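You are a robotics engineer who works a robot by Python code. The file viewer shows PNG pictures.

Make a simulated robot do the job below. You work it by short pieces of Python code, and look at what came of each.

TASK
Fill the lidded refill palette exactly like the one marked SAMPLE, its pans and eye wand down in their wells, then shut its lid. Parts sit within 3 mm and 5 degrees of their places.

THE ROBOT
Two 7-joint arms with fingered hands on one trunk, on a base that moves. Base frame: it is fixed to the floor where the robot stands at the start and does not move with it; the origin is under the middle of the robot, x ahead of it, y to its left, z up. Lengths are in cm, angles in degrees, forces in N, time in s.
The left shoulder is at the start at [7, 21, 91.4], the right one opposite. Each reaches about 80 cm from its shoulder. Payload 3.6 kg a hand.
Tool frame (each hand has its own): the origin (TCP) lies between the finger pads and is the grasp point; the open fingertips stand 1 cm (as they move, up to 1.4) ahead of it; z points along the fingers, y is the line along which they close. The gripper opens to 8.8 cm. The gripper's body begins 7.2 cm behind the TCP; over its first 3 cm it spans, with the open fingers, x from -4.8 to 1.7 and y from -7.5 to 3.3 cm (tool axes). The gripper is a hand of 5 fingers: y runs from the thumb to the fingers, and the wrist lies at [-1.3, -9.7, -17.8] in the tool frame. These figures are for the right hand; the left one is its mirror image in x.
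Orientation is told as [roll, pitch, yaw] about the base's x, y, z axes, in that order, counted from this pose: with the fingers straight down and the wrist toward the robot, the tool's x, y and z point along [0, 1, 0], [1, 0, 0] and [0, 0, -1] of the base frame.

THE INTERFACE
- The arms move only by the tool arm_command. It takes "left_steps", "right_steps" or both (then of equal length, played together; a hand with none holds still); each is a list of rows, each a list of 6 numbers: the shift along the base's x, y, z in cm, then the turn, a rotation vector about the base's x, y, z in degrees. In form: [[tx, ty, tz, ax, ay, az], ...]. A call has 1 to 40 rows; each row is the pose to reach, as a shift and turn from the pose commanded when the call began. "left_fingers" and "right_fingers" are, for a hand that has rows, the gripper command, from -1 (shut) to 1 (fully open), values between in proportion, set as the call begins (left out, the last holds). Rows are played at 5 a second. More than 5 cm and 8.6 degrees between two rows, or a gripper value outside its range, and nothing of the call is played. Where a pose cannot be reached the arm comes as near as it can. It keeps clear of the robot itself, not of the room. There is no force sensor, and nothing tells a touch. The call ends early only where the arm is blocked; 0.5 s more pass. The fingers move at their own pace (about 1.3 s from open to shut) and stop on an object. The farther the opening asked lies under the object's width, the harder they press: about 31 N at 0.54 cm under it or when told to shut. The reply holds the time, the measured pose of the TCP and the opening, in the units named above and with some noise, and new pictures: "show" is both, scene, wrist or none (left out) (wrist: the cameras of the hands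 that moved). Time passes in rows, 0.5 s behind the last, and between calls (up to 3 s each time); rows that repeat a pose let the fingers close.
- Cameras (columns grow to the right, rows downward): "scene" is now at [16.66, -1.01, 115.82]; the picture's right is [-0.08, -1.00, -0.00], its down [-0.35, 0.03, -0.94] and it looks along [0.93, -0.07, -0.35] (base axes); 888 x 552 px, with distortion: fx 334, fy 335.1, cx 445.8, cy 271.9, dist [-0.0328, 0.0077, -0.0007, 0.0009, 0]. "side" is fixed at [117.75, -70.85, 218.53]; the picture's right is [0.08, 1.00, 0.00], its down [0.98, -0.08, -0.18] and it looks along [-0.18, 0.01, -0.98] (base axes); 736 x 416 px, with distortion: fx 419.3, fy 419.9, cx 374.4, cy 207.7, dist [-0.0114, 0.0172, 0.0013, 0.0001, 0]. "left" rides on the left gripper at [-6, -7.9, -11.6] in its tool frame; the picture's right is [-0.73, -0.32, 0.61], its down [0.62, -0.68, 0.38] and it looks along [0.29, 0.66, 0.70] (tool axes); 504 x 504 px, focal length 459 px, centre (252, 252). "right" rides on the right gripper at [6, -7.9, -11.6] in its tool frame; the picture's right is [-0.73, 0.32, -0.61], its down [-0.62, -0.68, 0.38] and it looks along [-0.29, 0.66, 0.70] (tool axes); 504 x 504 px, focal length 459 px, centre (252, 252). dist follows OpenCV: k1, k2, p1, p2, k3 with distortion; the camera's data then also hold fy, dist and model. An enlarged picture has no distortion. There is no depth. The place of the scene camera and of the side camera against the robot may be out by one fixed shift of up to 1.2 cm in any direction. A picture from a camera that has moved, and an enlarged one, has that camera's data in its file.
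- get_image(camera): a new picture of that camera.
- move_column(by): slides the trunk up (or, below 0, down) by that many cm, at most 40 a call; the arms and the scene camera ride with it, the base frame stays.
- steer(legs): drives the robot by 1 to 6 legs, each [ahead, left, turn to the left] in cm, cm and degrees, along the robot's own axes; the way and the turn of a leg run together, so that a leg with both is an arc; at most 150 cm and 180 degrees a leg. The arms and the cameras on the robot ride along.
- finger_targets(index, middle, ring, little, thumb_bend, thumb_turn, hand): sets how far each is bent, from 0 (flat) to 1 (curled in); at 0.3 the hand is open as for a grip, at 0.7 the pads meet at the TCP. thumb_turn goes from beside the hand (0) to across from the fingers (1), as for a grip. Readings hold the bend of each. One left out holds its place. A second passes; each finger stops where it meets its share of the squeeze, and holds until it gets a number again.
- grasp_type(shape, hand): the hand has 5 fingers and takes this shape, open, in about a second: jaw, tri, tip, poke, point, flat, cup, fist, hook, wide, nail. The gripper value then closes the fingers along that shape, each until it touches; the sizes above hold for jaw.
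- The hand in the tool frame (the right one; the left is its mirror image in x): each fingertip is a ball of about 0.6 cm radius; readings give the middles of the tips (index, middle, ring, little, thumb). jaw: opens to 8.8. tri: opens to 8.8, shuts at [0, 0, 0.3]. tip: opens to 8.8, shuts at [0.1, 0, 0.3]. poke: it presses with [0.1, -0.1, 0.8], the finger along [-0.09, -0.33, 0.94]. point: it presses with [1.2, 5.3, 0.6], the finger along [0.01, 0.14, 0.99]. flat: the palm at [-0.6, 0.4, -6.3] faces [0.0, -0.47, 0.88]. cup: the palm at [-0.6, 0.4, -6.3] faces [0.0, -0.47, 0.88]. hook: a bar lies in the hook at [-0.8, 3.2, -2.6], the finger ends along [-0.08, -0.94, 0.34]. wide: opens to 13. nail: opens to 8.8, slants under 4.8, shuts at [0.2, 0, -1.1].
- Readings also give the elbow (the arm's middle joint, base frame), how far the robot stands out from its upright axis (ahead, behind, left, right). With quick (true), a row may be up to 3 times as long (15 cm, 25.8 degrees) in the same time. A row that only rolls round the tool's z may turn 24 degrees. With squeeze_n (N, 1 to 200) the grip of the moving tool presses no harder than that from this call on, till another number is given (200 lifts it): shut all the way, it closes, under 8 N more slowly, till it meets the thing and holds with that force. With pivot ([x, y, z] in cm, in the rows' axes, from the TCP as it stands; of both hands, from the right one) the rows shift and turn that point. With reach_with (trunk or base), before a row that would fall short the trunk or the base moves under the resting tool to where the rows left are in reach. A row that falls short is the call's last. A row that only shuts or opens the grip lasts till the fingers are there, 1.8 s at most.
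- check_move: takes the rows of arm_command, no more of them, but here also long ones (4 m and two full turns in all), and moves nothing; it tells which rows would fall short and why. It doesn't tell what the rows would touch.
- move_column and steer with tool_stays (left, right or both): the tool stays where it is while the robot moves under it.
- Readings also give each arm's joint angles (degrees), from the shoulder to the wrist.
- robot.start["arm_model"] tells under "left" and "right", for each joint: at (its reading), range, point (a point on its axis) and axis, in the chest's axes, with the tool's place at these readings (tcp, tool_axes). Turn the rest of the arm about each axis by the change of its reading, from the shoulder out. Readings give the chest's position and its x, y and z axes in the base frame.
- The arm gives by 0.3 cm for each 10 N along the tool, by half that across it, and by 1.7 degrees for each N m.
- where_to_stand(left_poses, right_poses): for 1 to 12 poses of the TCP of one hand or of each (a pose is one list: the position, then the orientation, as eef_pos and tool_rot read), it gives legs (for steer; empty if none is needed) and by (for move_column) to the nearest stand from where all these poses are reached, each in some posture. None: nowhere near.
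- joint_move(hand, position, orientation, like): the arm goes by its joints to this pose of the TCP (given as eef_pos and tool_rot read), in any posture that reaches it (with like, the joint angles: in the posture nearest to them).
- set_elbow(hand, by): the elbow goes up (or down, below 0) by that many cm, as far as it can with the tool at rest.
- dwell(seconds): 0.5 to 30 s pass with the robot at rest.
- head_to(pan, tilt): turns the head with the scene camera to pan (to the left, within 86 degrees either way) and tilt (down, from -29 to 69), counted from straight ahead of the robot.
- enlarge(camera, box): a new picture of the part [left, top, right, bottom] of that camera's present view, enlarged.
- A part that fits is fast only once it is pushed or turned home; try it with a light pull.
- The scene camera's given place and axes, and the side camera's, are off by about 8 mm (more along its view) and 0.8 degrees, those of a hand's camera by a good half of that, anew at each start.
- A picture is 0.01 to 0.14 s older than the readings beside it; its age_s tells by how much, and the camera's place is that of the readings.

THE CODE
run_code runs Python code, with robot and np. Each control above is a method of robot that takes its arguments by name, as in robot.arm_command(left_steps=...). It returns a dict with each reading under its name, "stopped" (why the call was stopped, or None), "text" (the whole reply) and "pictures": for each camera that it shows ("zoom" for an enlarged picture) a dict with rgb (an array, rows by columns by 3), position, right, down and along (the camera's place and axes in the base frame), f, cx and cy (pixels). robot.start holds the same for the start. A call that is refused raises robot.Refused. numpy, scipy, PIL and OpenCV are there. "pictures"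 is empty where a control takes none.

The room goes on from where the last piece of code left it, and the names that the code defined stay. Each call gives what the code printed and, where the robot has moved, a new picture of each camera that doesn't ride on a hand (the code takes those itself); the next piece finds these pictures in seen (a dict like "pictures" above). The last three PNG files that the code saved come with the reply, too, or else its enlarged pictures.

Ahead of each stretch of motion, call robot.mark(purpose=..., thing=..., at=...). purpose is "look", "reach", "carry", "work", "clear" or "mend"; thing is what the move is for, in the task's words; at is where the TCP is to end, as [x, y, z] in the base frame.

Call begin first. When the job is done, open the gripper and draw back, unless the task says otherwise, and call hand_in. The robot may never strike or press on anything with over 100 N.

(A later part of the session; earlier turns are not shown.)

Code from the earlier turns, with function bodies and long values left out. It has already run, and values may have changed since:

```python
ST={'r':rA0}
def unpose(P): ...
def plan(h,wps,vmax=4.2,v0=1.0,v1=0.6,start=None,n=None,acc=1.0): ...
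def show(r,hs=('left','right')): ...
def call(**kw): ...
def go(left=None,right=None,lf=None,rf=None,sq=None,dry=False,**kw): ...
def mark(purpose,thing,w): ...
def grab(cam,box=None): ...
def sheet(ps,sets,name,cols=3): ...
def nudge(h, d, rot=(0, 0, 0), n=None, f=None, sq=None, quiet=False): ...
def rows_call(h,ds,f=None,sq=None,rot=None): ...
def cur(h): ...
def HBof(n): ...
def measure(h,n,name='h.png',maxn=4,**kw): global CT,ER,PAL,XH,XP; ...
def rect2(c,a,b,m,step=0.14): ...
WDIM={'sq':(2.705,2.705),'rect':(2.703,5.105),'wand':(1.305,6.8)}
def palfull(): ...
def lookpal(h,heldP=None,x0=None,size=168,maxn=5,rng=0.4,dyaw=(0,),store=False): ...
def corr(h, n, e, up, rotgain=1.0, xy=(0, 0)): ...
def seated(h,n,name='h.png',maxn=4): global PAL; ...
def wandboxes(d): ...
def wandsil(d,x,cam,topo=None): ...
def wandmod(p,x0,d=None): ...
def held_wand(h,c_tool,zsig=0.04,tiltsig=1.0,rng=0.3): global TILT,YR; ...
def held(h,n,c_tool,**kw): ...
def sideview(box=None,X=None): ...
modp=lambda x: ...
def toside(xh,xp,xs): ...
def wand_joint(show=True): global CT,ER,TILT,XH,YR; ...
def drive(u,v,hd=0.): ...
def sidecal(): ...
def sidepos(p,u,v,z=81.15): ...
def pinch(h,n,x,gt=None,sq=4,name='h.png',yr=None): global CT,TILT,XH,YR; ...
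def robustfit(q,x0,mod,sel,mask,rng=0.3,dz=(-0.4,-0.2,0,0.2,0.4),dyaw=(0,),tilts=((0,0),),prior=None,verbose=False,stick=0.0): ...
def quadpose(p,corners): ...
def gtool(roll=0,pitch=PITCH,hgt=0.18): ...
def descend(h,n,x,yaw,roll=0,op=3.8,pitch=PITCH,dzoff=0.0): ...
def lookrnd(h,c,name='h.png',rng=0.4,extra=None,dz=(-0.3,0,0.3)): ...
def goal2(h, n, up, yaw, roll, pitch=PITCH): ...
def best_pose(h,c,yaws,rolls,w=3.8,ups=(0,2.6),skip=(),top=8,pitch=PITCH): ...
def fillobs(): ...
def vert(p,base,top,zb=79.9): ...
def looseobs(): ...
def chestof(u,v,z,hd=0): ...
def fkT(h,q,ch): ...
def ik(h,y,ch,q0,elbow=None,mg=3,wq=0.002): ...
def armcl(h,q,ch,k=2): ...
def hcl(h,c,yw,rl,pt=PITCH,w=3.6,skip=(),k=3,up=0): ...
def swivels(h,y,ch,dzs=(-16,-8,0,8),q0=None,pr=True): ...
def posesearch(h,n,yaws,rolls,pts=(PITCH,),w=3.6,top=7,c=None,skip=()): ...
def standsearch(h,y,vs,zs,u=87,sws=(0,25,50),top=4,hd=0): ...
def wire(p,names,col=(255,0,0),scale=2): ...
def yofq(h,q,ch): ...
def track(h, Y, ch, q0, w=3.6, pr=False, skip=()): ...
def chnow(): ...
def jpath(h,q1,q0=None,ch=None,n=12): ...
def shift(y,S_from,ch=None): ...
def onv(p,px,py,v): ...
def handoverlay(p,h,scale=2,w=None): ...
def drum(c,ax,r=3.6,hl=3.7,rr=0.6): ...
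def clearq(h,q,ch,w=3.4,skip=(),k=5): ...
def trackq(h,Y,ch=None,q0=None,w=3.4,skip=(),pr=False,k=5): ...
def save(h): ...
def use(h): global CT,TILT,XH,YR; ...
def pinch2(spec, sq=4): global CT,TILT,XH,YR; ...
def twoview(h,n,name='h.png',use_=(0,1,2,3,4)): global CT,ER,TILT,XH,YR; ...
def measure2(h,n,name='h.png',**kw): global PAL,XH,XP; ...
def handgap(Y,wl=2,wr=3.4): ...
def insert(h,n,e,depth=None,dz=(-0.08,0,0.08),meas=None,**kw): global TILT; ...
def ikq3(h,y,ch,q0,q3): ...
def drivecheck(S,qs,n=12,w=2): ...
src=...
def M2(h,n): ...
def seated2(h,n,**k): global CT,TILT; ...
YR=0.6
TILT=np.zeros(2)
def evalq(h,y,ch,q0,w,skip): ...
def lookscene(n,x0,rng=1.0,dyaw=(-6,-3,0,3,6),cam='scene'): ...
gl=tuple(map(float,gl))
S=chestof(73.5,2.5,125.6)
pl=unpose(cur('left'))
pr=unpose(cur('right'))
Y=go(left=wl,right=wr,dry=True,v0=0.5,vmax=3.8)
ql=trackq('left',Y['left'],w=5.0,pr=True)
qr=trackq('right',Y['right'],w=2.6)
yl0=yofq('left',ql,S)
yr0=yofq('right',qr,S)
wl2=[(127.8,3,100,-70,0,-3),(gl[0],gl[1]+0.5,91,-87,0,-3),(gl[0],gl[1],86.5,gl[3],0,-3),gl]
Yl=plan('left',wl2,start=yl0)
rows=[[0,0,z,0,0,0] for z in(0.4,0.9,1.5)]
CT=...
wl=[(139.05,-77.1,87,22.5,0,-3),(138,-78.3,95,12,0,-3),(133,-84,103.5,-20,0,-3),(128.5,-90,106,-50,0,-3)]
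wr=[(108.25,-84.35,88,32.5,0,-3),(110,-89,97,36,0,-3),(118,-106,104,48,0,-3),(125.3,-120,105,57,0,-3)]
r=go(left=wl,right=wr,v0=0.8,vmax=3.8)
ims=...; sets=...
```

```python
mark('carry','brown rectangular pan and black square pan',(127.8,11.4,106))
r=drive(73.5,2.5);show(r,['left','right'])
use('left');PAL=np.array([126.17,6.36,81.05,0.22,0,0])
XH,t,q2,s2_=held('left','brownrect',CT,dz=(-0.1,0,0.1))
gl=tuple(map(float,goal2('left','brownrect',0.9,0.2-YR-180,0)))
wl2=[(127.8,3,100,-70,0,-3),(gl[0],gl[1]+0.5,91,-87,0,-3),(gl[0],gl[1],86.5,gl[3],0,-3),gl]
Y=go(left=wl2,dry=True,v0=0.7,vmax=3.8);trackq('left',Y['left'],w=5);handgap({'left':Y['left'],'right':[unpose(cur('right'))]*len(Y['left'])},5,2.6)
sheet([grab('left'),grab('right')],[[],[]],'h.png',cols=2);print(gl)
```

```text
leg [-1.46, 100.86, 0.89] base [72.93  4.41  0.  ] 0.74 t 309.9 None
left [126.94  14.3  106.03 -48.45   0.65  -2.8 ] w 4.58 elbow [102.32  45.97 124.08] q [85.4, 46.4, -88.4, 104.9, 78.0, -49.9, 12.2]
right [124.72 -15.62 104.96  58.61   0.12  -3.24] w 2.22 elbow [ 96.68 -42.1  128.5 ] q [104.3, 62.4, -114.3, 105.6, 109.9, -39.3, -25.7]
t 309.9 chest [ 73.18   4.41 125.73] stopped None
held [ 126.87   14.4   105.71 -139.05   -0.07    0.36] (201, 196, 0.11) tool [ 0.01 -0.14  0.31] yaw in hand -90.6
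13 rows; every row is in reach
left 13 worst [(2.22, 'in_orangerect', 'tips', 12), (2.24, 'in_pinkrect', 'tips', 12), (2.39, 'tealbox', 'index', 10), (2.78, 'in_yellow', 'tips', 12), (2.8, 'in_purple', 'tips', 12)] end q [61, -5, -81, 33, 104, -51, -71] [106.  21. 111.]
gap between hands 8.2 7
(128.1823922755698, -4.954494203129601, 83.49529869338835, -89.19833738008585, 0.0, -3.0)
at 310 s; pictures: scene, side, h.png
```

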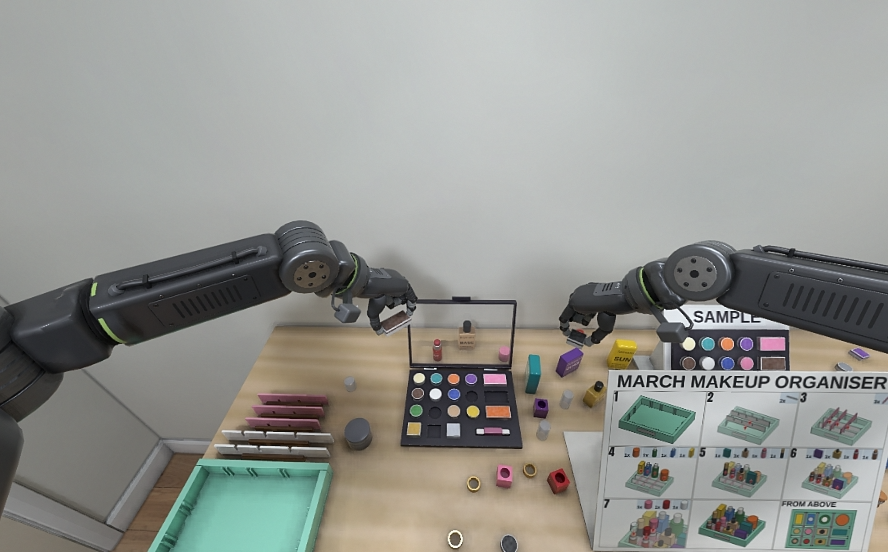

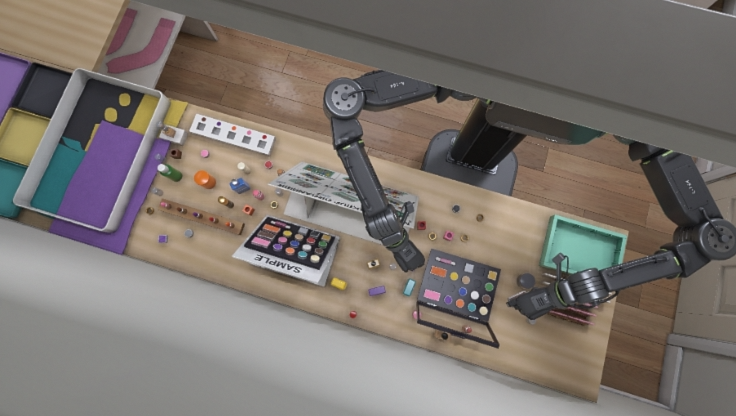

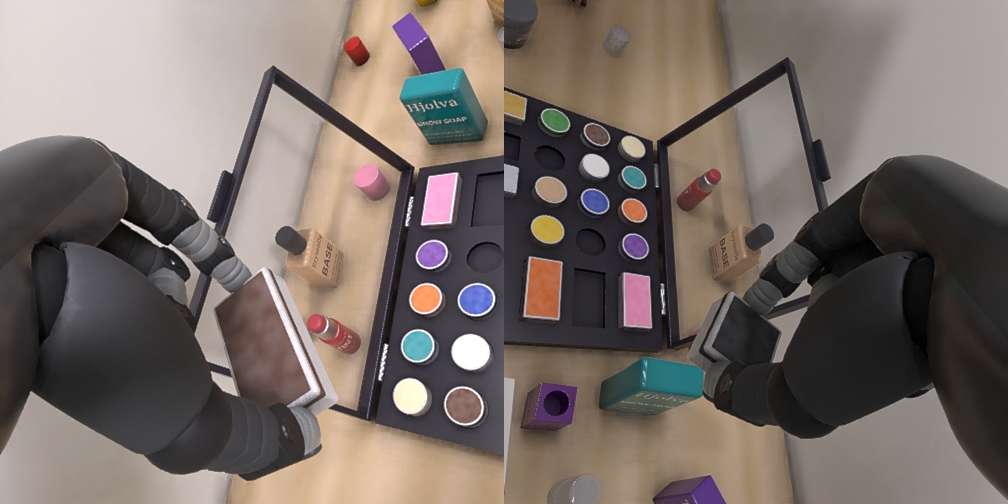

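```python
gl=(gl[0],gl[1],gl[2],-89.5,0,-3)
wl2=[(127.6,5,100,-68,0,-3),(gl[0],gl[1]+0.8,91,-86,0,-3),(gl[0],gl[1],86.5,gl[3],0,-3),gl]
mark('carry','brown rectangular pan',gl)
r=go(left=wl2,v0=0.7,vmax=3.8)
e=measure('left','brownrect')
e2=twoview('left','brownrect','h2.png')
```

```text
left [128.01  -4.81  83.34 -89.34  -0.24  -3.01] w 4.58 elbow [106.05  20.69 111.18] q [60.0, -4.6, -79.7, 32.6, 102.9, -51.5, -71.2]
t 313.7 chest [ 73.2   4.3 125.8] stopped None
held [ 127.96   -4.62   83.09 -178.4     0.24   -1.44] (210, 207, 0.22) tool [-0.04 -0.2   0.24] yaw in hand -89.06
palette [125.84   6.46  81.1    0.26   0.13  -0.11] (117, 104, 0.09)
foot minus well [0.089, 0.051, 0.713] turn [-0.41  1.54  1.33]
other cam palette [125.26   6.43  80.75   0.32   0.09  -0.07] (104, 95, 0.2)
two views: score 170 tool [-0.04 -0.2   0.24] foot minus well [0.088, 0.05, 0.711] turn [-0.4   1.54  1.33]
at 314 s; pictures: scene, side, h.png, h2.png
```

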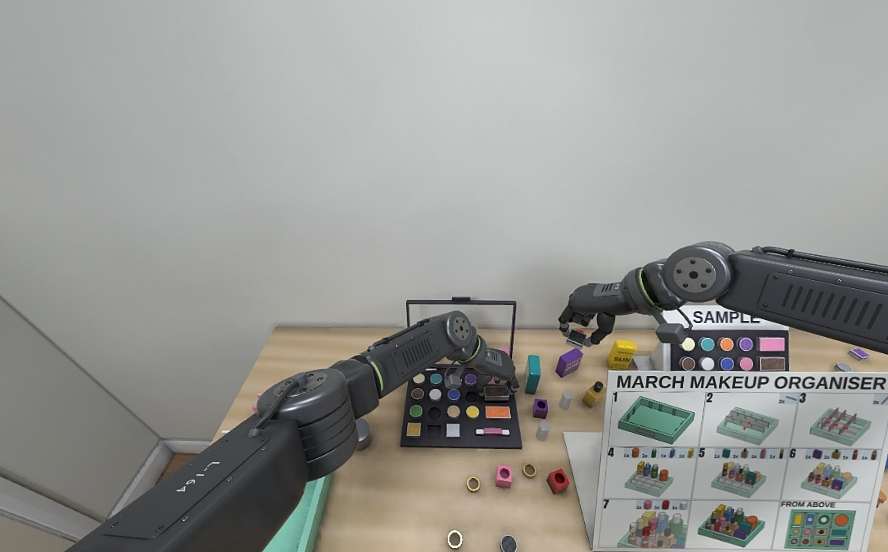

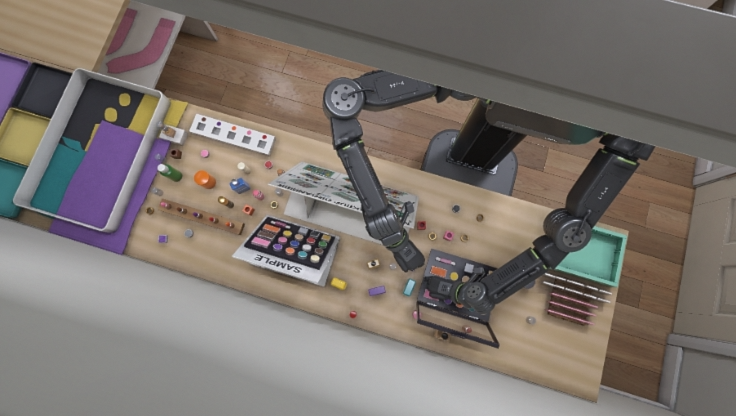

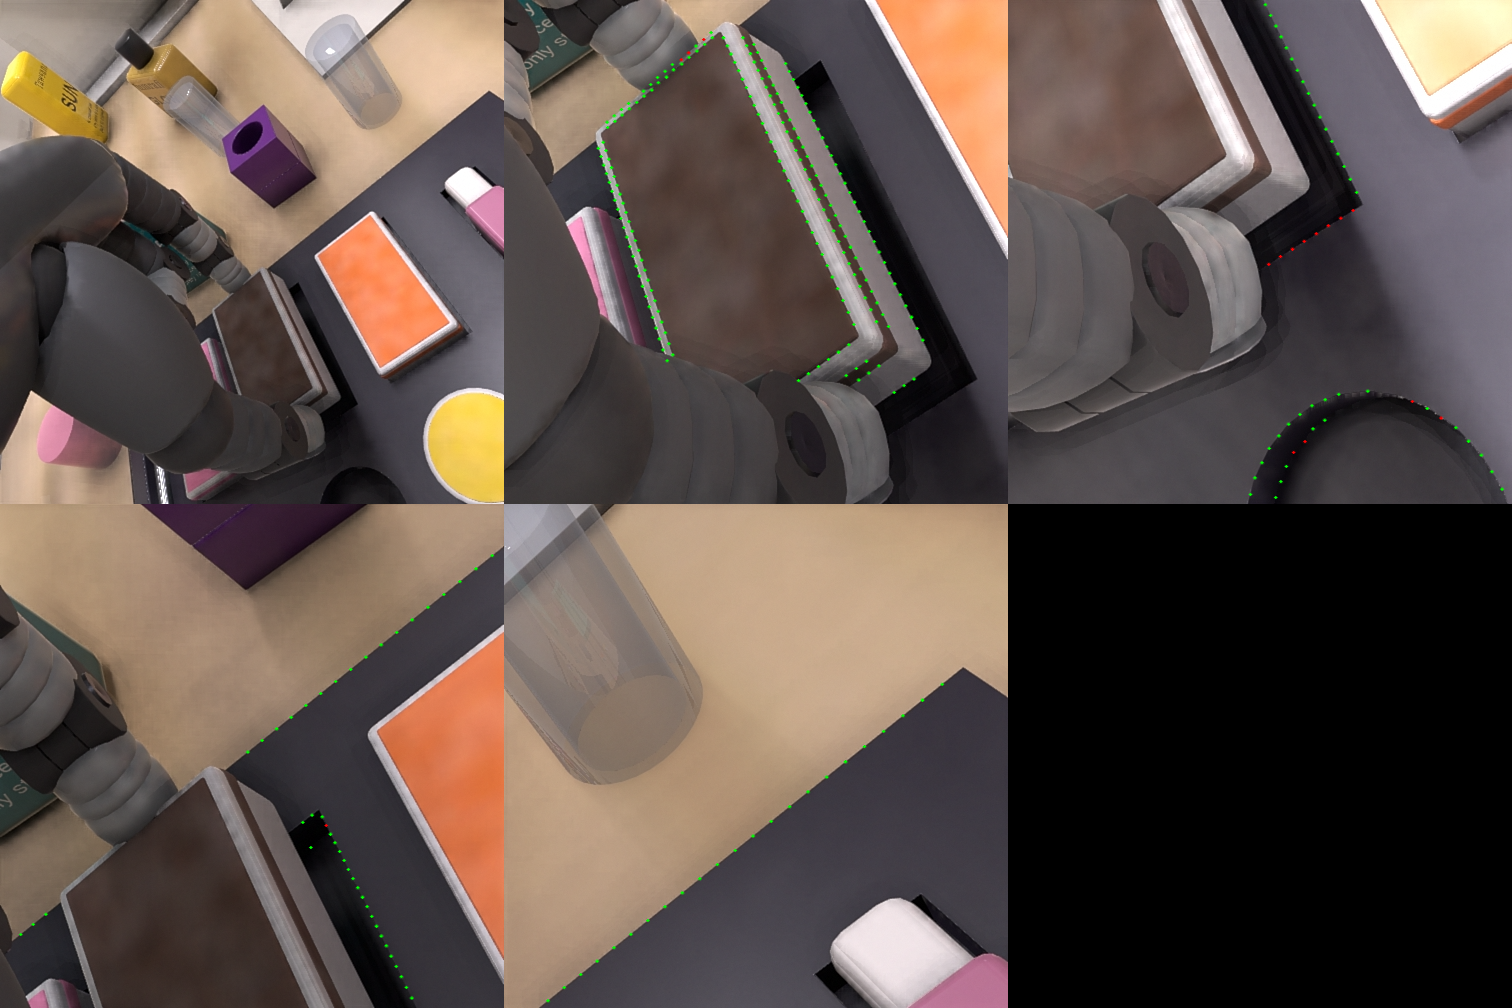

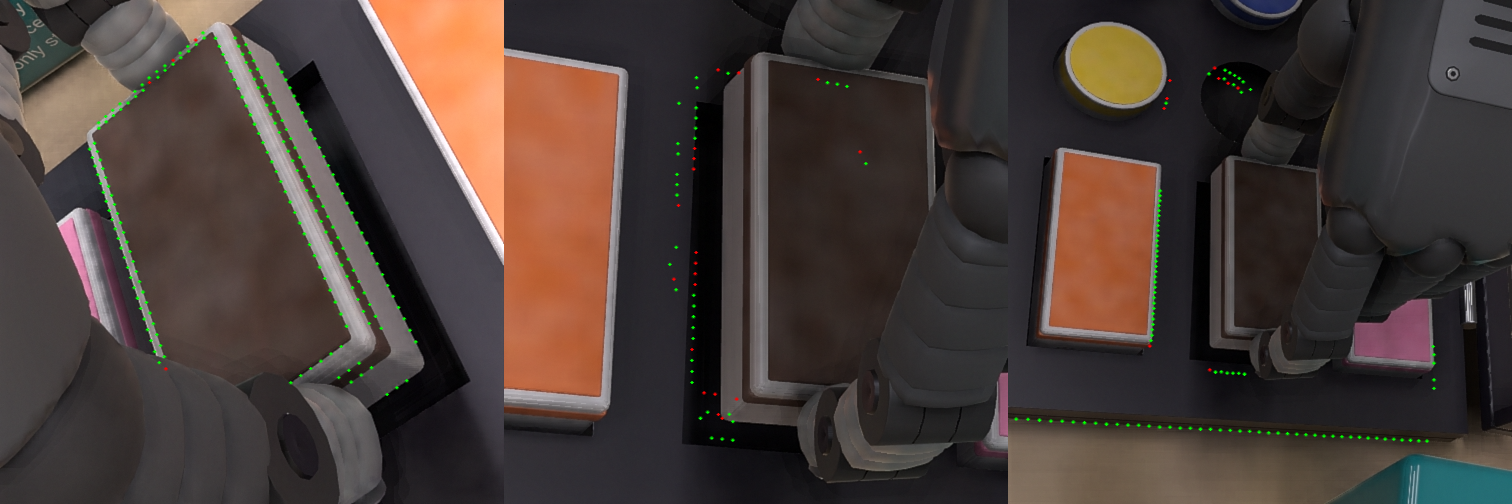

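```python
src2=src.replace("x0=np.r_[XP[:4],TILT0[o]]","x0=np.r_[(XP if PALO is None else PALO)[:4],TILT0[o]]").replace("masks(qa,x0),0.7,","masks(qa,x0),CRNG,").replace("global XH,CT,ER,TILT,YR","global XH,CT,ER,TILT,YR,XPO").replace("print('other cam palette',xp,st)","XPO=xp;print('other cam palette',xp,st)").replace("TILT=XH[4:].copy();","TILT=XH[4:].copy();YR=YR if rd else XH[3]-unpose(cur(h))[3];")
exec(src2);PALO=np.array([126.15,6.5,80.95,0.3]);CRNG=0.35
e2=twoview('left','brownrect','h2.png')
```

```text
other cam palette [126.15   6.64  81.03   0.28   0.15  -0.03] (103, 102, 0.17)
two views: score 240 tool [-0.03 -0.19  0.25] foot minus well [0.093, 0.038, 0.696] turn [-0.46  1.52  1.31]
at 314 s; pictures: h2.png
```

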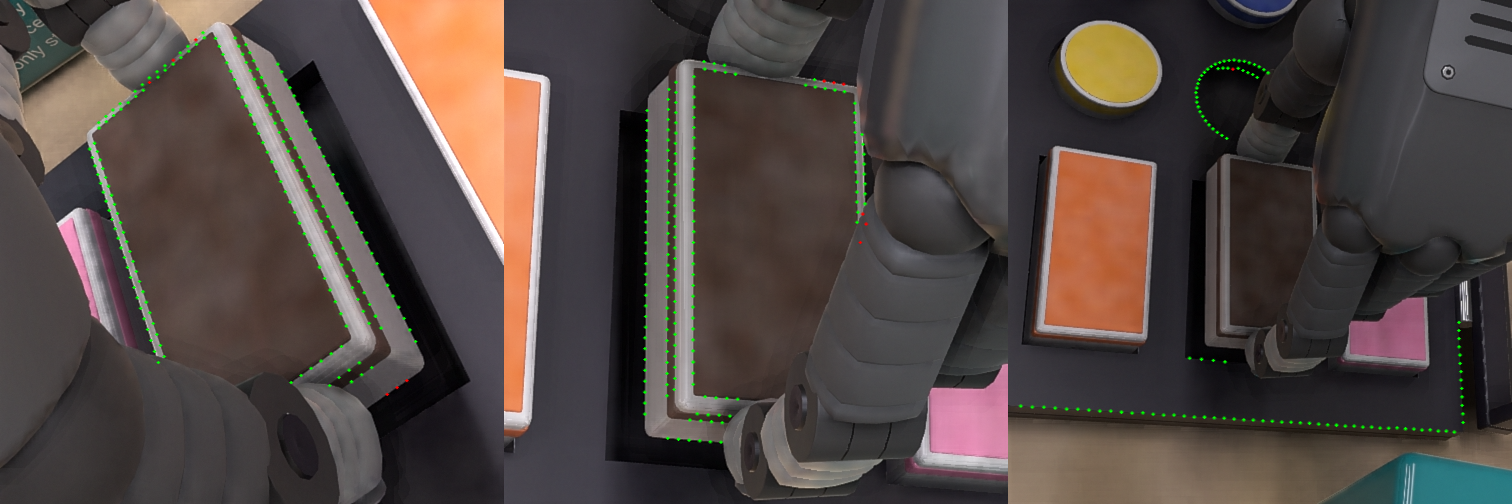

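```python
mark('carry','brown rectangular pan',(127.92,-4.85,82.3))
d,rot=corr('left','brownrect',e2,0.13,1.0);print(d,rot)
nudge('left',d,rot,n=2);TILT=TILT*0;PALO=XPO[:4].copy()
e=measure('left','brownrect',dz=(-0.08,0,0.08));e2=twoview('left','brownrect','h2.png')
```

```text
[-0.14 -0.05 -0.57] [ 0.46 -1.51 -1.32]
t 314.5 left [128.08  -4.89  82.8  -90.77   1.48  -2.84] moved [ 0.08 -0.08 -0.53] asked [-0.14 -0.05 -0.57] w 4.6
held [ 128.08   -4.71   82.57 -179.97    0.36    0.63] (210, 208, 0.21) tool [-0.01 -0.19  0.23] yaw in hand -89.2
palette [126.11   6.5   81.02   0.19   0.11  -0.15] (117, 104, 0.15)
foot minus well [0.002, -0.074, 0.257] turn [-0.47 -0.48 -0.15]
other cam palette [125.85   6.29  81.11   0.38  -0.18  -0.15] (113, 97, 0.38)
two views: score 188 tool [-0.   -0.18  0.25] foot minus well [0.011, -0.089, 0.239] turn [-0.6  -0.51 -0.23]
at 314 s; pictures: scene, side, h.png, h2.png
```

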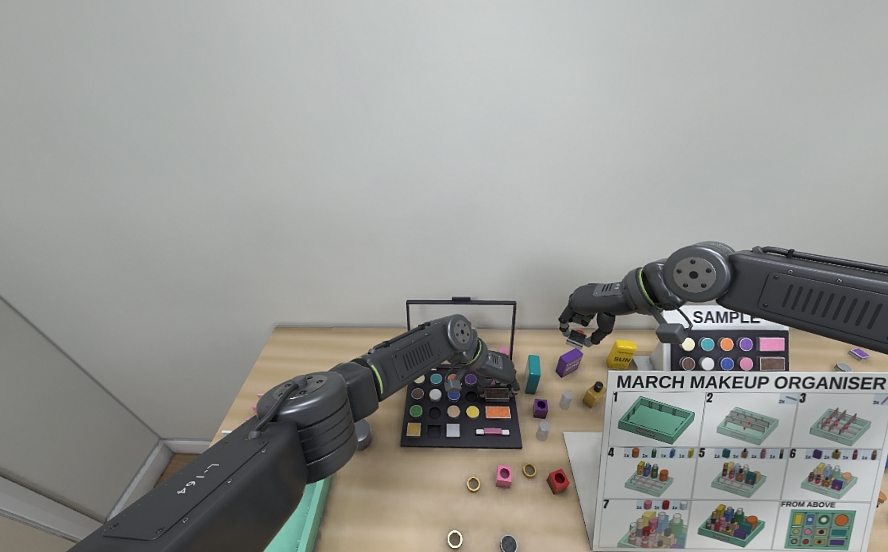

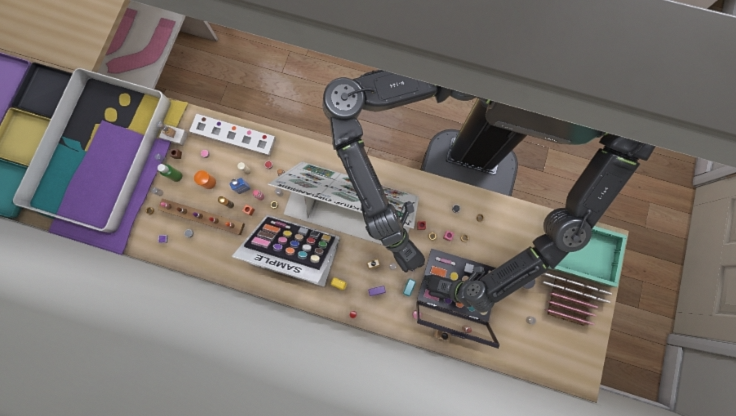

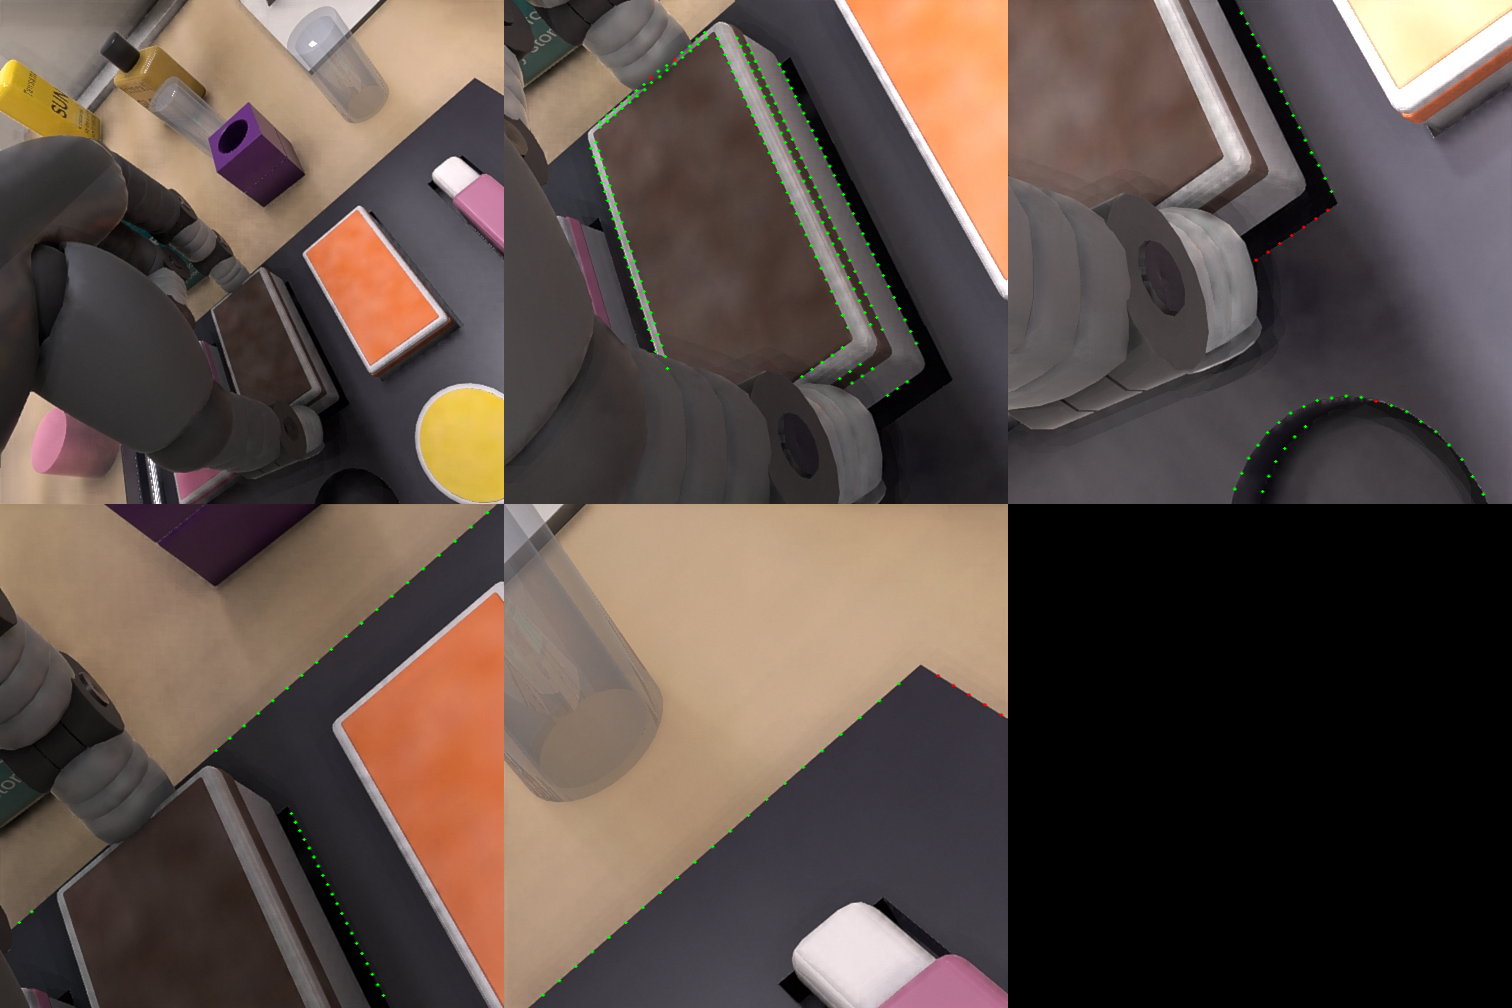

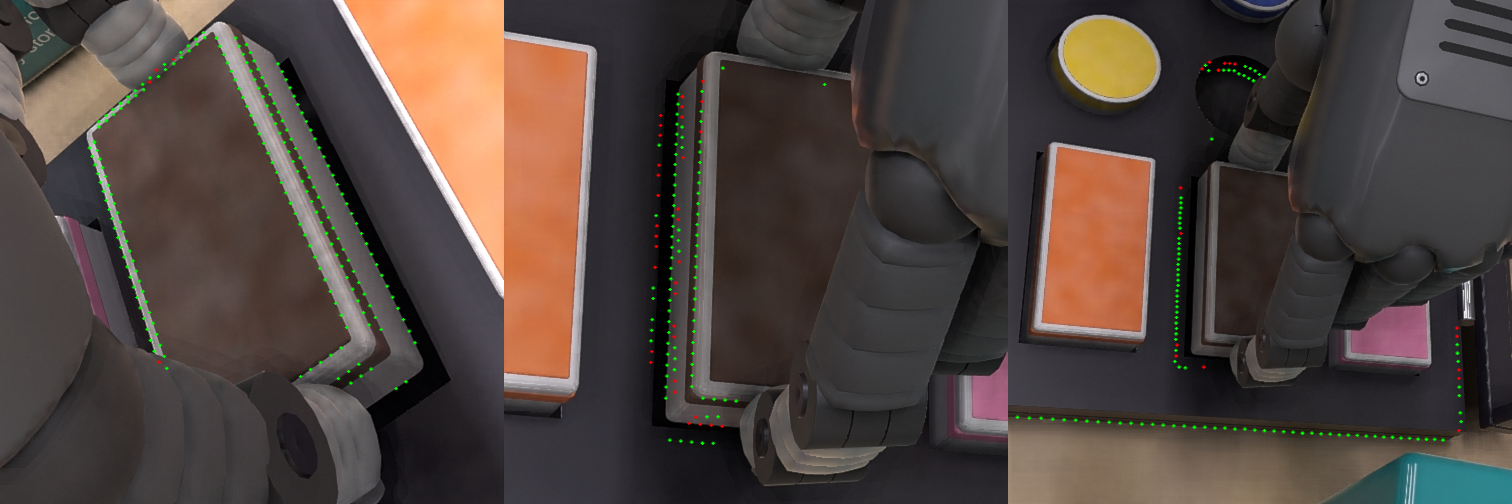

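```python
old=src2[src2.index("    xs=coarse(qa"):src2.index("XPO=xp;")]
new='''    bst=None;mq=masks(qa,x0)
    for xs in [x0+np.r_[a,b,0,0,0,0] for a in(-0.24,-0.12,0,0.12,0.24) for b in(-0.24,-0.12,0,0.12,0.24)]:
        try: xp,D,st=fitedges([qa],pm_,xs,(4,3,2),masks=[mq],prior=lambda x:np.r_[pr(x),(x[2]-x0[2])/0.3,(x[3]-x0[3])/0.5],thr=1.5)
        except Exception: continue
        _,e_,n_,ok=D[0];sc_=np.exp(-(((proj(qa,pm_(xp)[0])-e_)*n_).sum(1)[ok]/0.4)**2).sum()
        if bst is None or sc_>bst[0]:bst=(sc_,xp,D,st)
    _,xp,D,st=bst
    '''
src3=src2.replace(old,new).replace("partmask(q,hull(n,XH),0.25)","partmask(q,hull(n,XH+np.r_[(x-np.r_[XP[:4],0,0])[:3],0,0,0]),0.08)");exec(src3);PALO=np.array([126.15,6.6,81.0,0.28]);print(WDIM)
e2=twoview('left','brownrect','h2.png')
```

```text
{'sq': (2.705, 2.705), 'rect': (2.703, 5.105), 'wand': (1.305, 6.8)}
other cam palette [126.15   6.63  81.03   0.28   0.15  -0.05] (135, 132, 0.19)
two views: score 268 tool [ 0.01 -0.16  0.27] foot minus well [0.019, -0.106, 0.221] turn [-0.7  -0.49 -0.25]
at 314 s; pictures: h2.png
```

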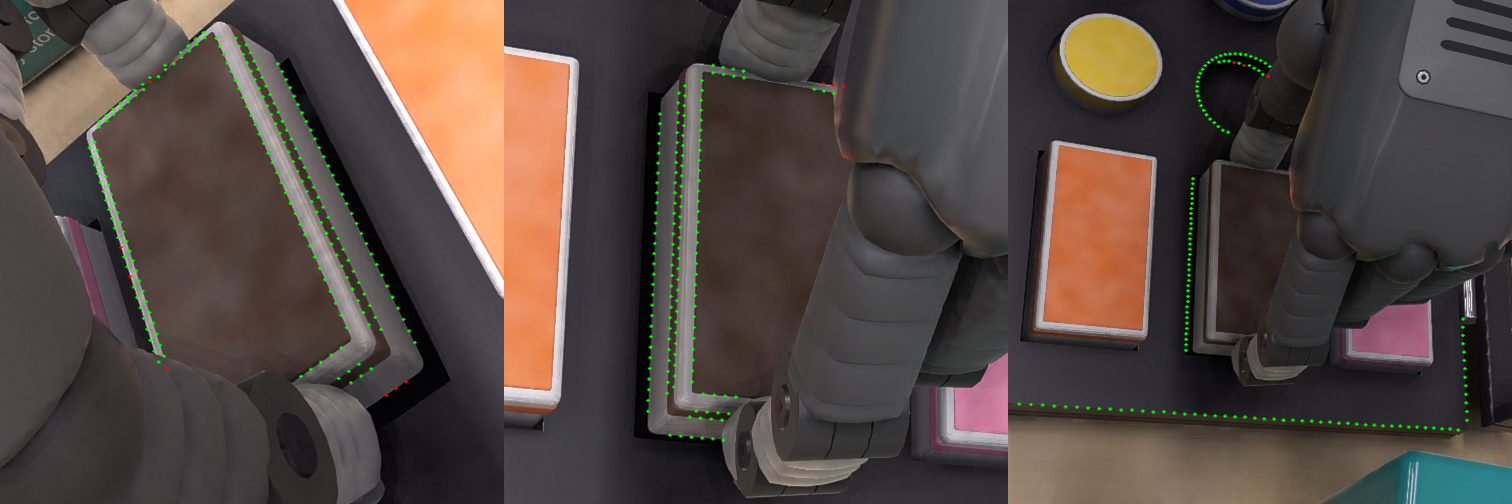

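```python
nudge('left',(-0.015,0.09,-0.17),(0.3,0.2,0.15),n=1);TILT=TILT*0.5
e=measure('left','brownrect',dz=(-0.08,0,0.08));e2=twoview('left','brownrect','h2.png')
```

```text
t 315.0 left [128.19  -4.87  82.57 -90.79   1.44  -2.32] moved [ 0.1   0.03 -0.23] asked [-0.01  0.09 -0.17] w 4.6
held [ 128.19   -4.69   82.33 -180.03   -0.07    0.61] (210, 208, 0.21) tool [-0.01 -0.19  0.23] yaw in hand -89.24
palette [126.18   6.36  80.94   0.31   0.09  -0.15] (101, 97, 0.16)
foot minus well [0.012, 0.09, 0.104] turn [-0.02 -0.46 -0.34]
other cam palette [126.15   6.64  81.02   0.29   0.17  -0.07] (140, 137, 0.2)
two views: score 214 tool [ 0.06 -0.01  0.39] foot minus well [0.073, -0.071, -0.047] turn [ 0.81 -0.31  0.02]
at 315 s; pictures: scene, side, h.png, h2.png
```

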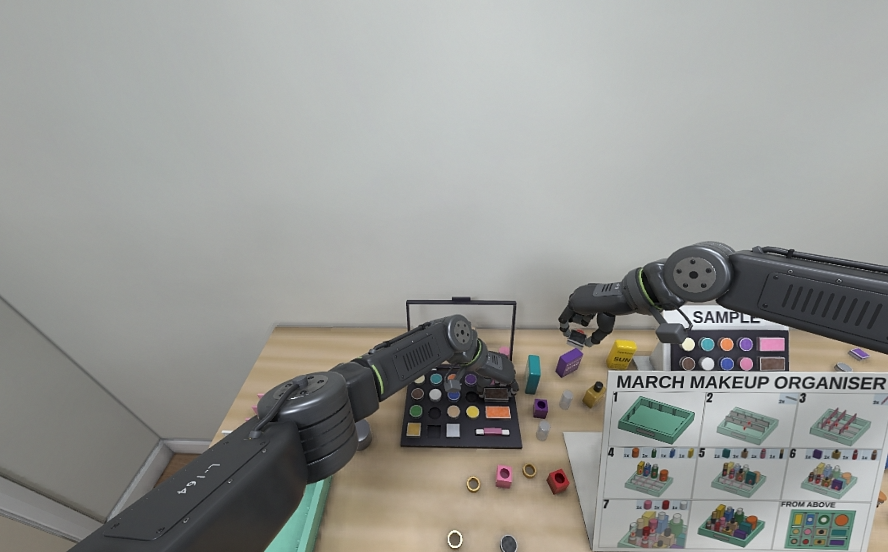

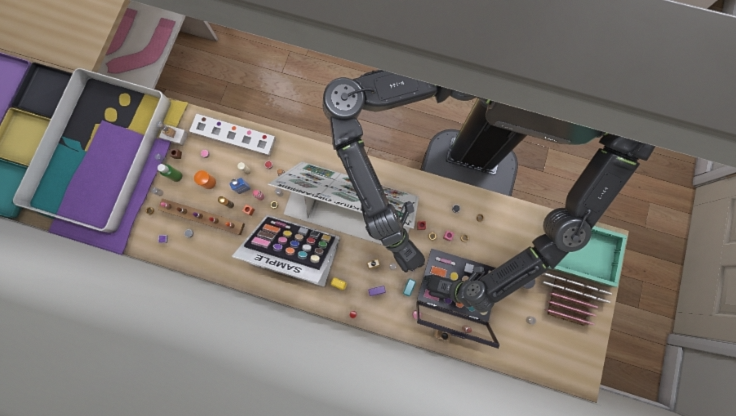

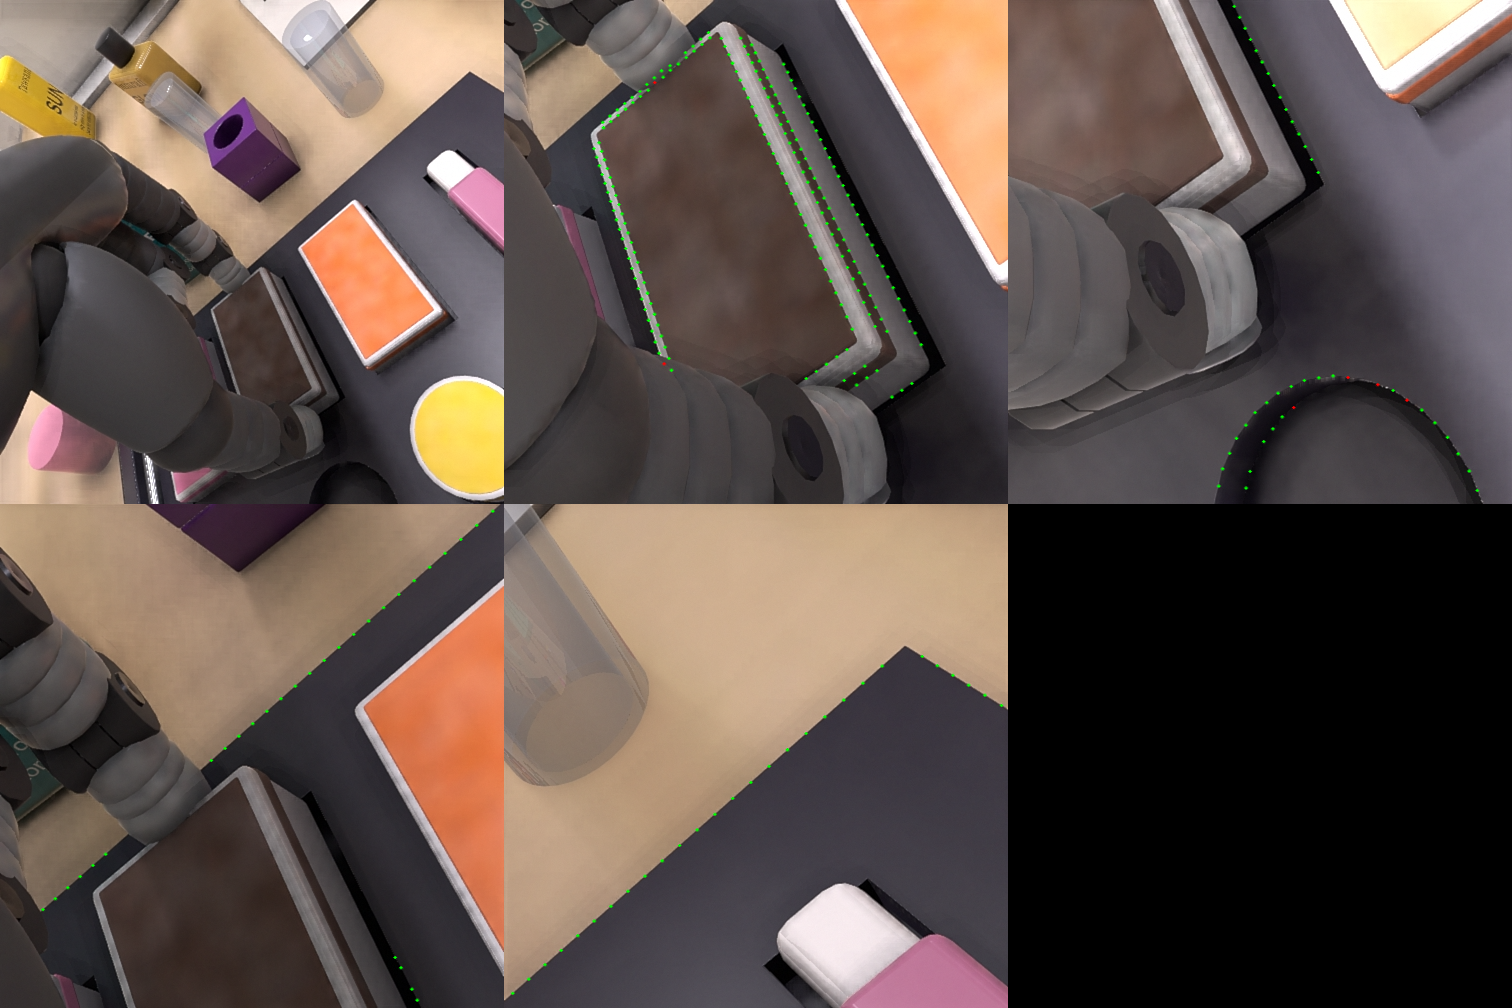

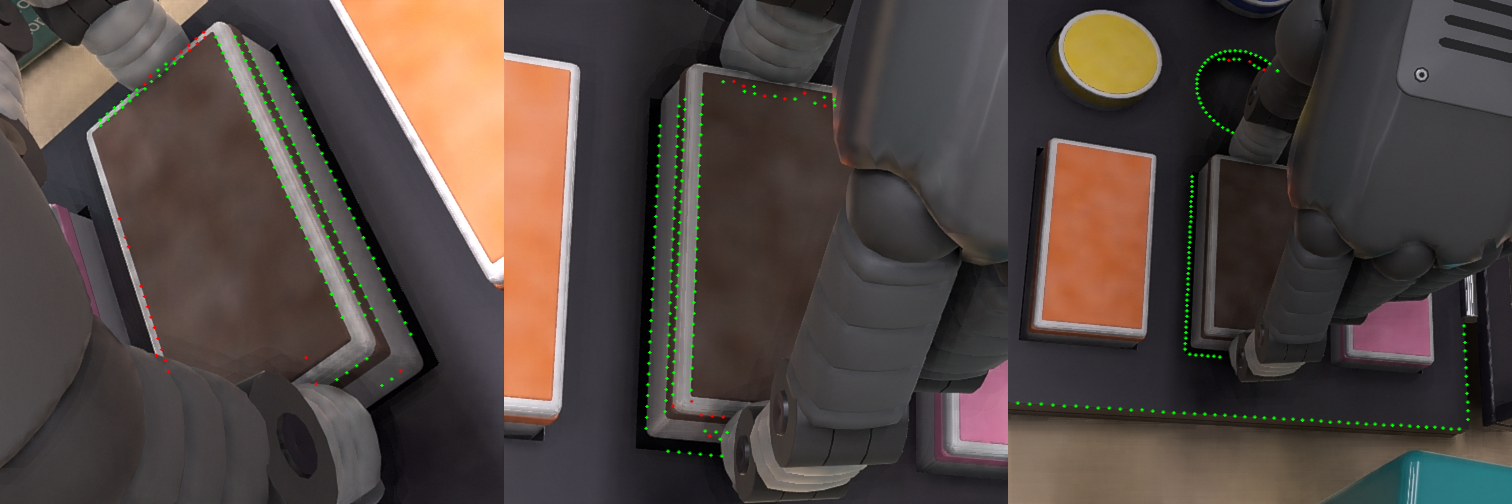

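```python
src4=src3.replace("for t in (-0.2,-0.1,0,0.1,0.2,0.3):","for t in TRNG:").replace("(3,2.5,2),sel=mksel(K,use_)","RADS,sel=mksel(K,use_)");exec(src4);TRNG=(-0.06,0,0.06);RADS=(5,3,2)
CT=np.array([-0.01,-0.19,0.23]);YR=-89.24;TILT=np.array([-0.07,0.61])
e=measure('left','brownrect',dz=(-0.08,0,0.08));e2=twoview('left','brownrect','h2.png')
```

```text
held [ 128.19   -4.69   82.33 -180.02   -0.09    0.61] (211, 206, 0.21) tool [-0.01 -0.18  0.23] yaw in hand -89.24
palette [126.18   6.36  80.94   0.31   0.09  -0.15] (101, 98, 0.16)
foot minus well [0.011, 0.09, 0.102] turn [-0.01 -0.45 -0.33]
other cam palette [126.15   6.64  81.02   0.28   0.16  -0.06] (140, 137, 0.2)
two views: score 187 tool [ 0.01 -0.16  0.28] foot minus well [0.041, 0.058, 0.06] turn [-0.22 -0.71 -0.38]
at 315 s; pictures: h.png, h2.png
```

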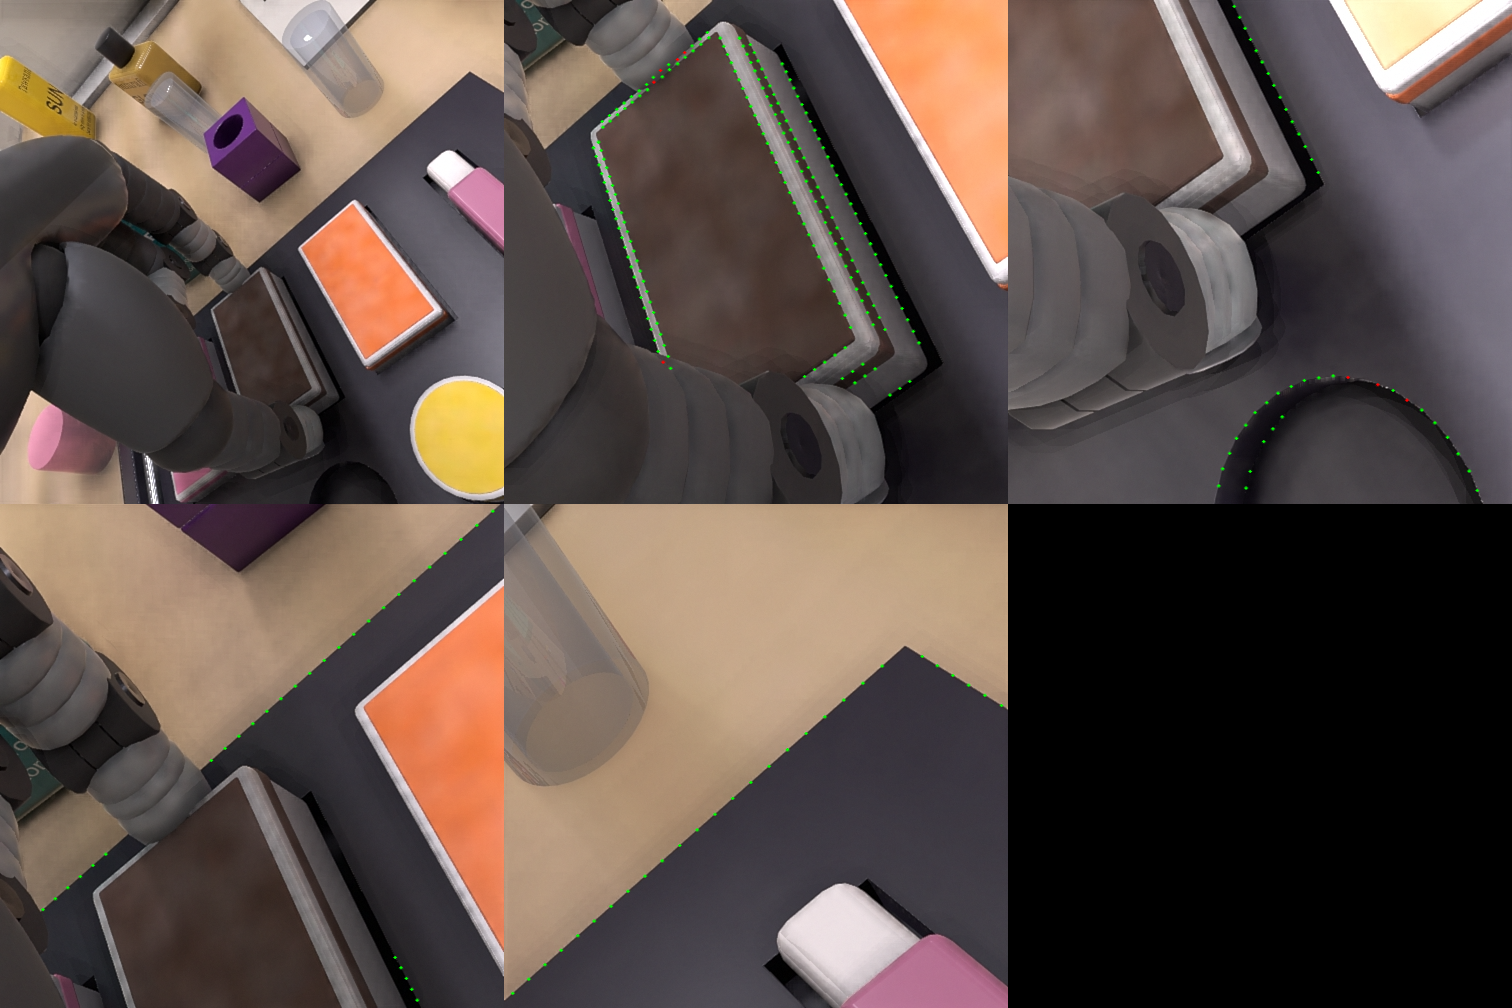

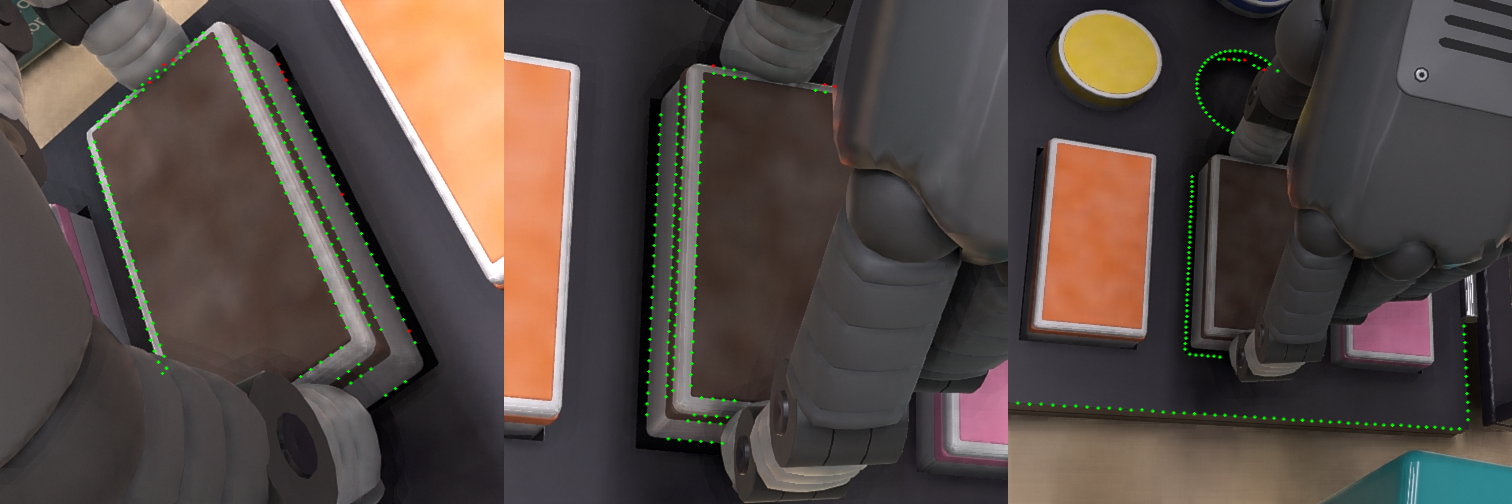

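```python
r=rows_call('left',[(-0.025,-0.055,-0.06),(-0.025,-0.055,-0.24),(-0.025,-0.055,-0.42)])
CT=np.array([-0.01,-0.18,0.24])
e=measure('left','brownrect',dz=(-0.08,0,0.08),use=(0,1,2,3));e2=twoview('left','brownrect','h2.png',use_=(0,1,2,3))
```

```text
t 316.0 left [128.01  -5.02  82.36 -90.87   1.42  -2.33] moved [-0.18 -0.15 -0.21] asked [-0.03 -0.06 -0.42] w 4.67
held [ 128.18   -5.07   81.73 -180.88    1.23    5.25] (147, 137, 0.14) tool [0.16 0.03 0.64] yaw in hand -90.0
palette [126.06   6.33  81.07   0.23   0.1   -0.17] (79, 76, 0.19)
foot minus well [0.246, -0.295, -0.618] turn [-1.42 -5.05 -1.04]
other cam palette [126.14   6.63  81.04   0.28   0.13  -0.  ] (106, 104, 0.19)
two views: score 108 tool [0.15 0.05 0.61] foot minus well [0.231, -0.339, -0.593] turn [-2.58 -4.95 -1.54]
at 316 s; pictures: scene, side, h.png, h2.png
```

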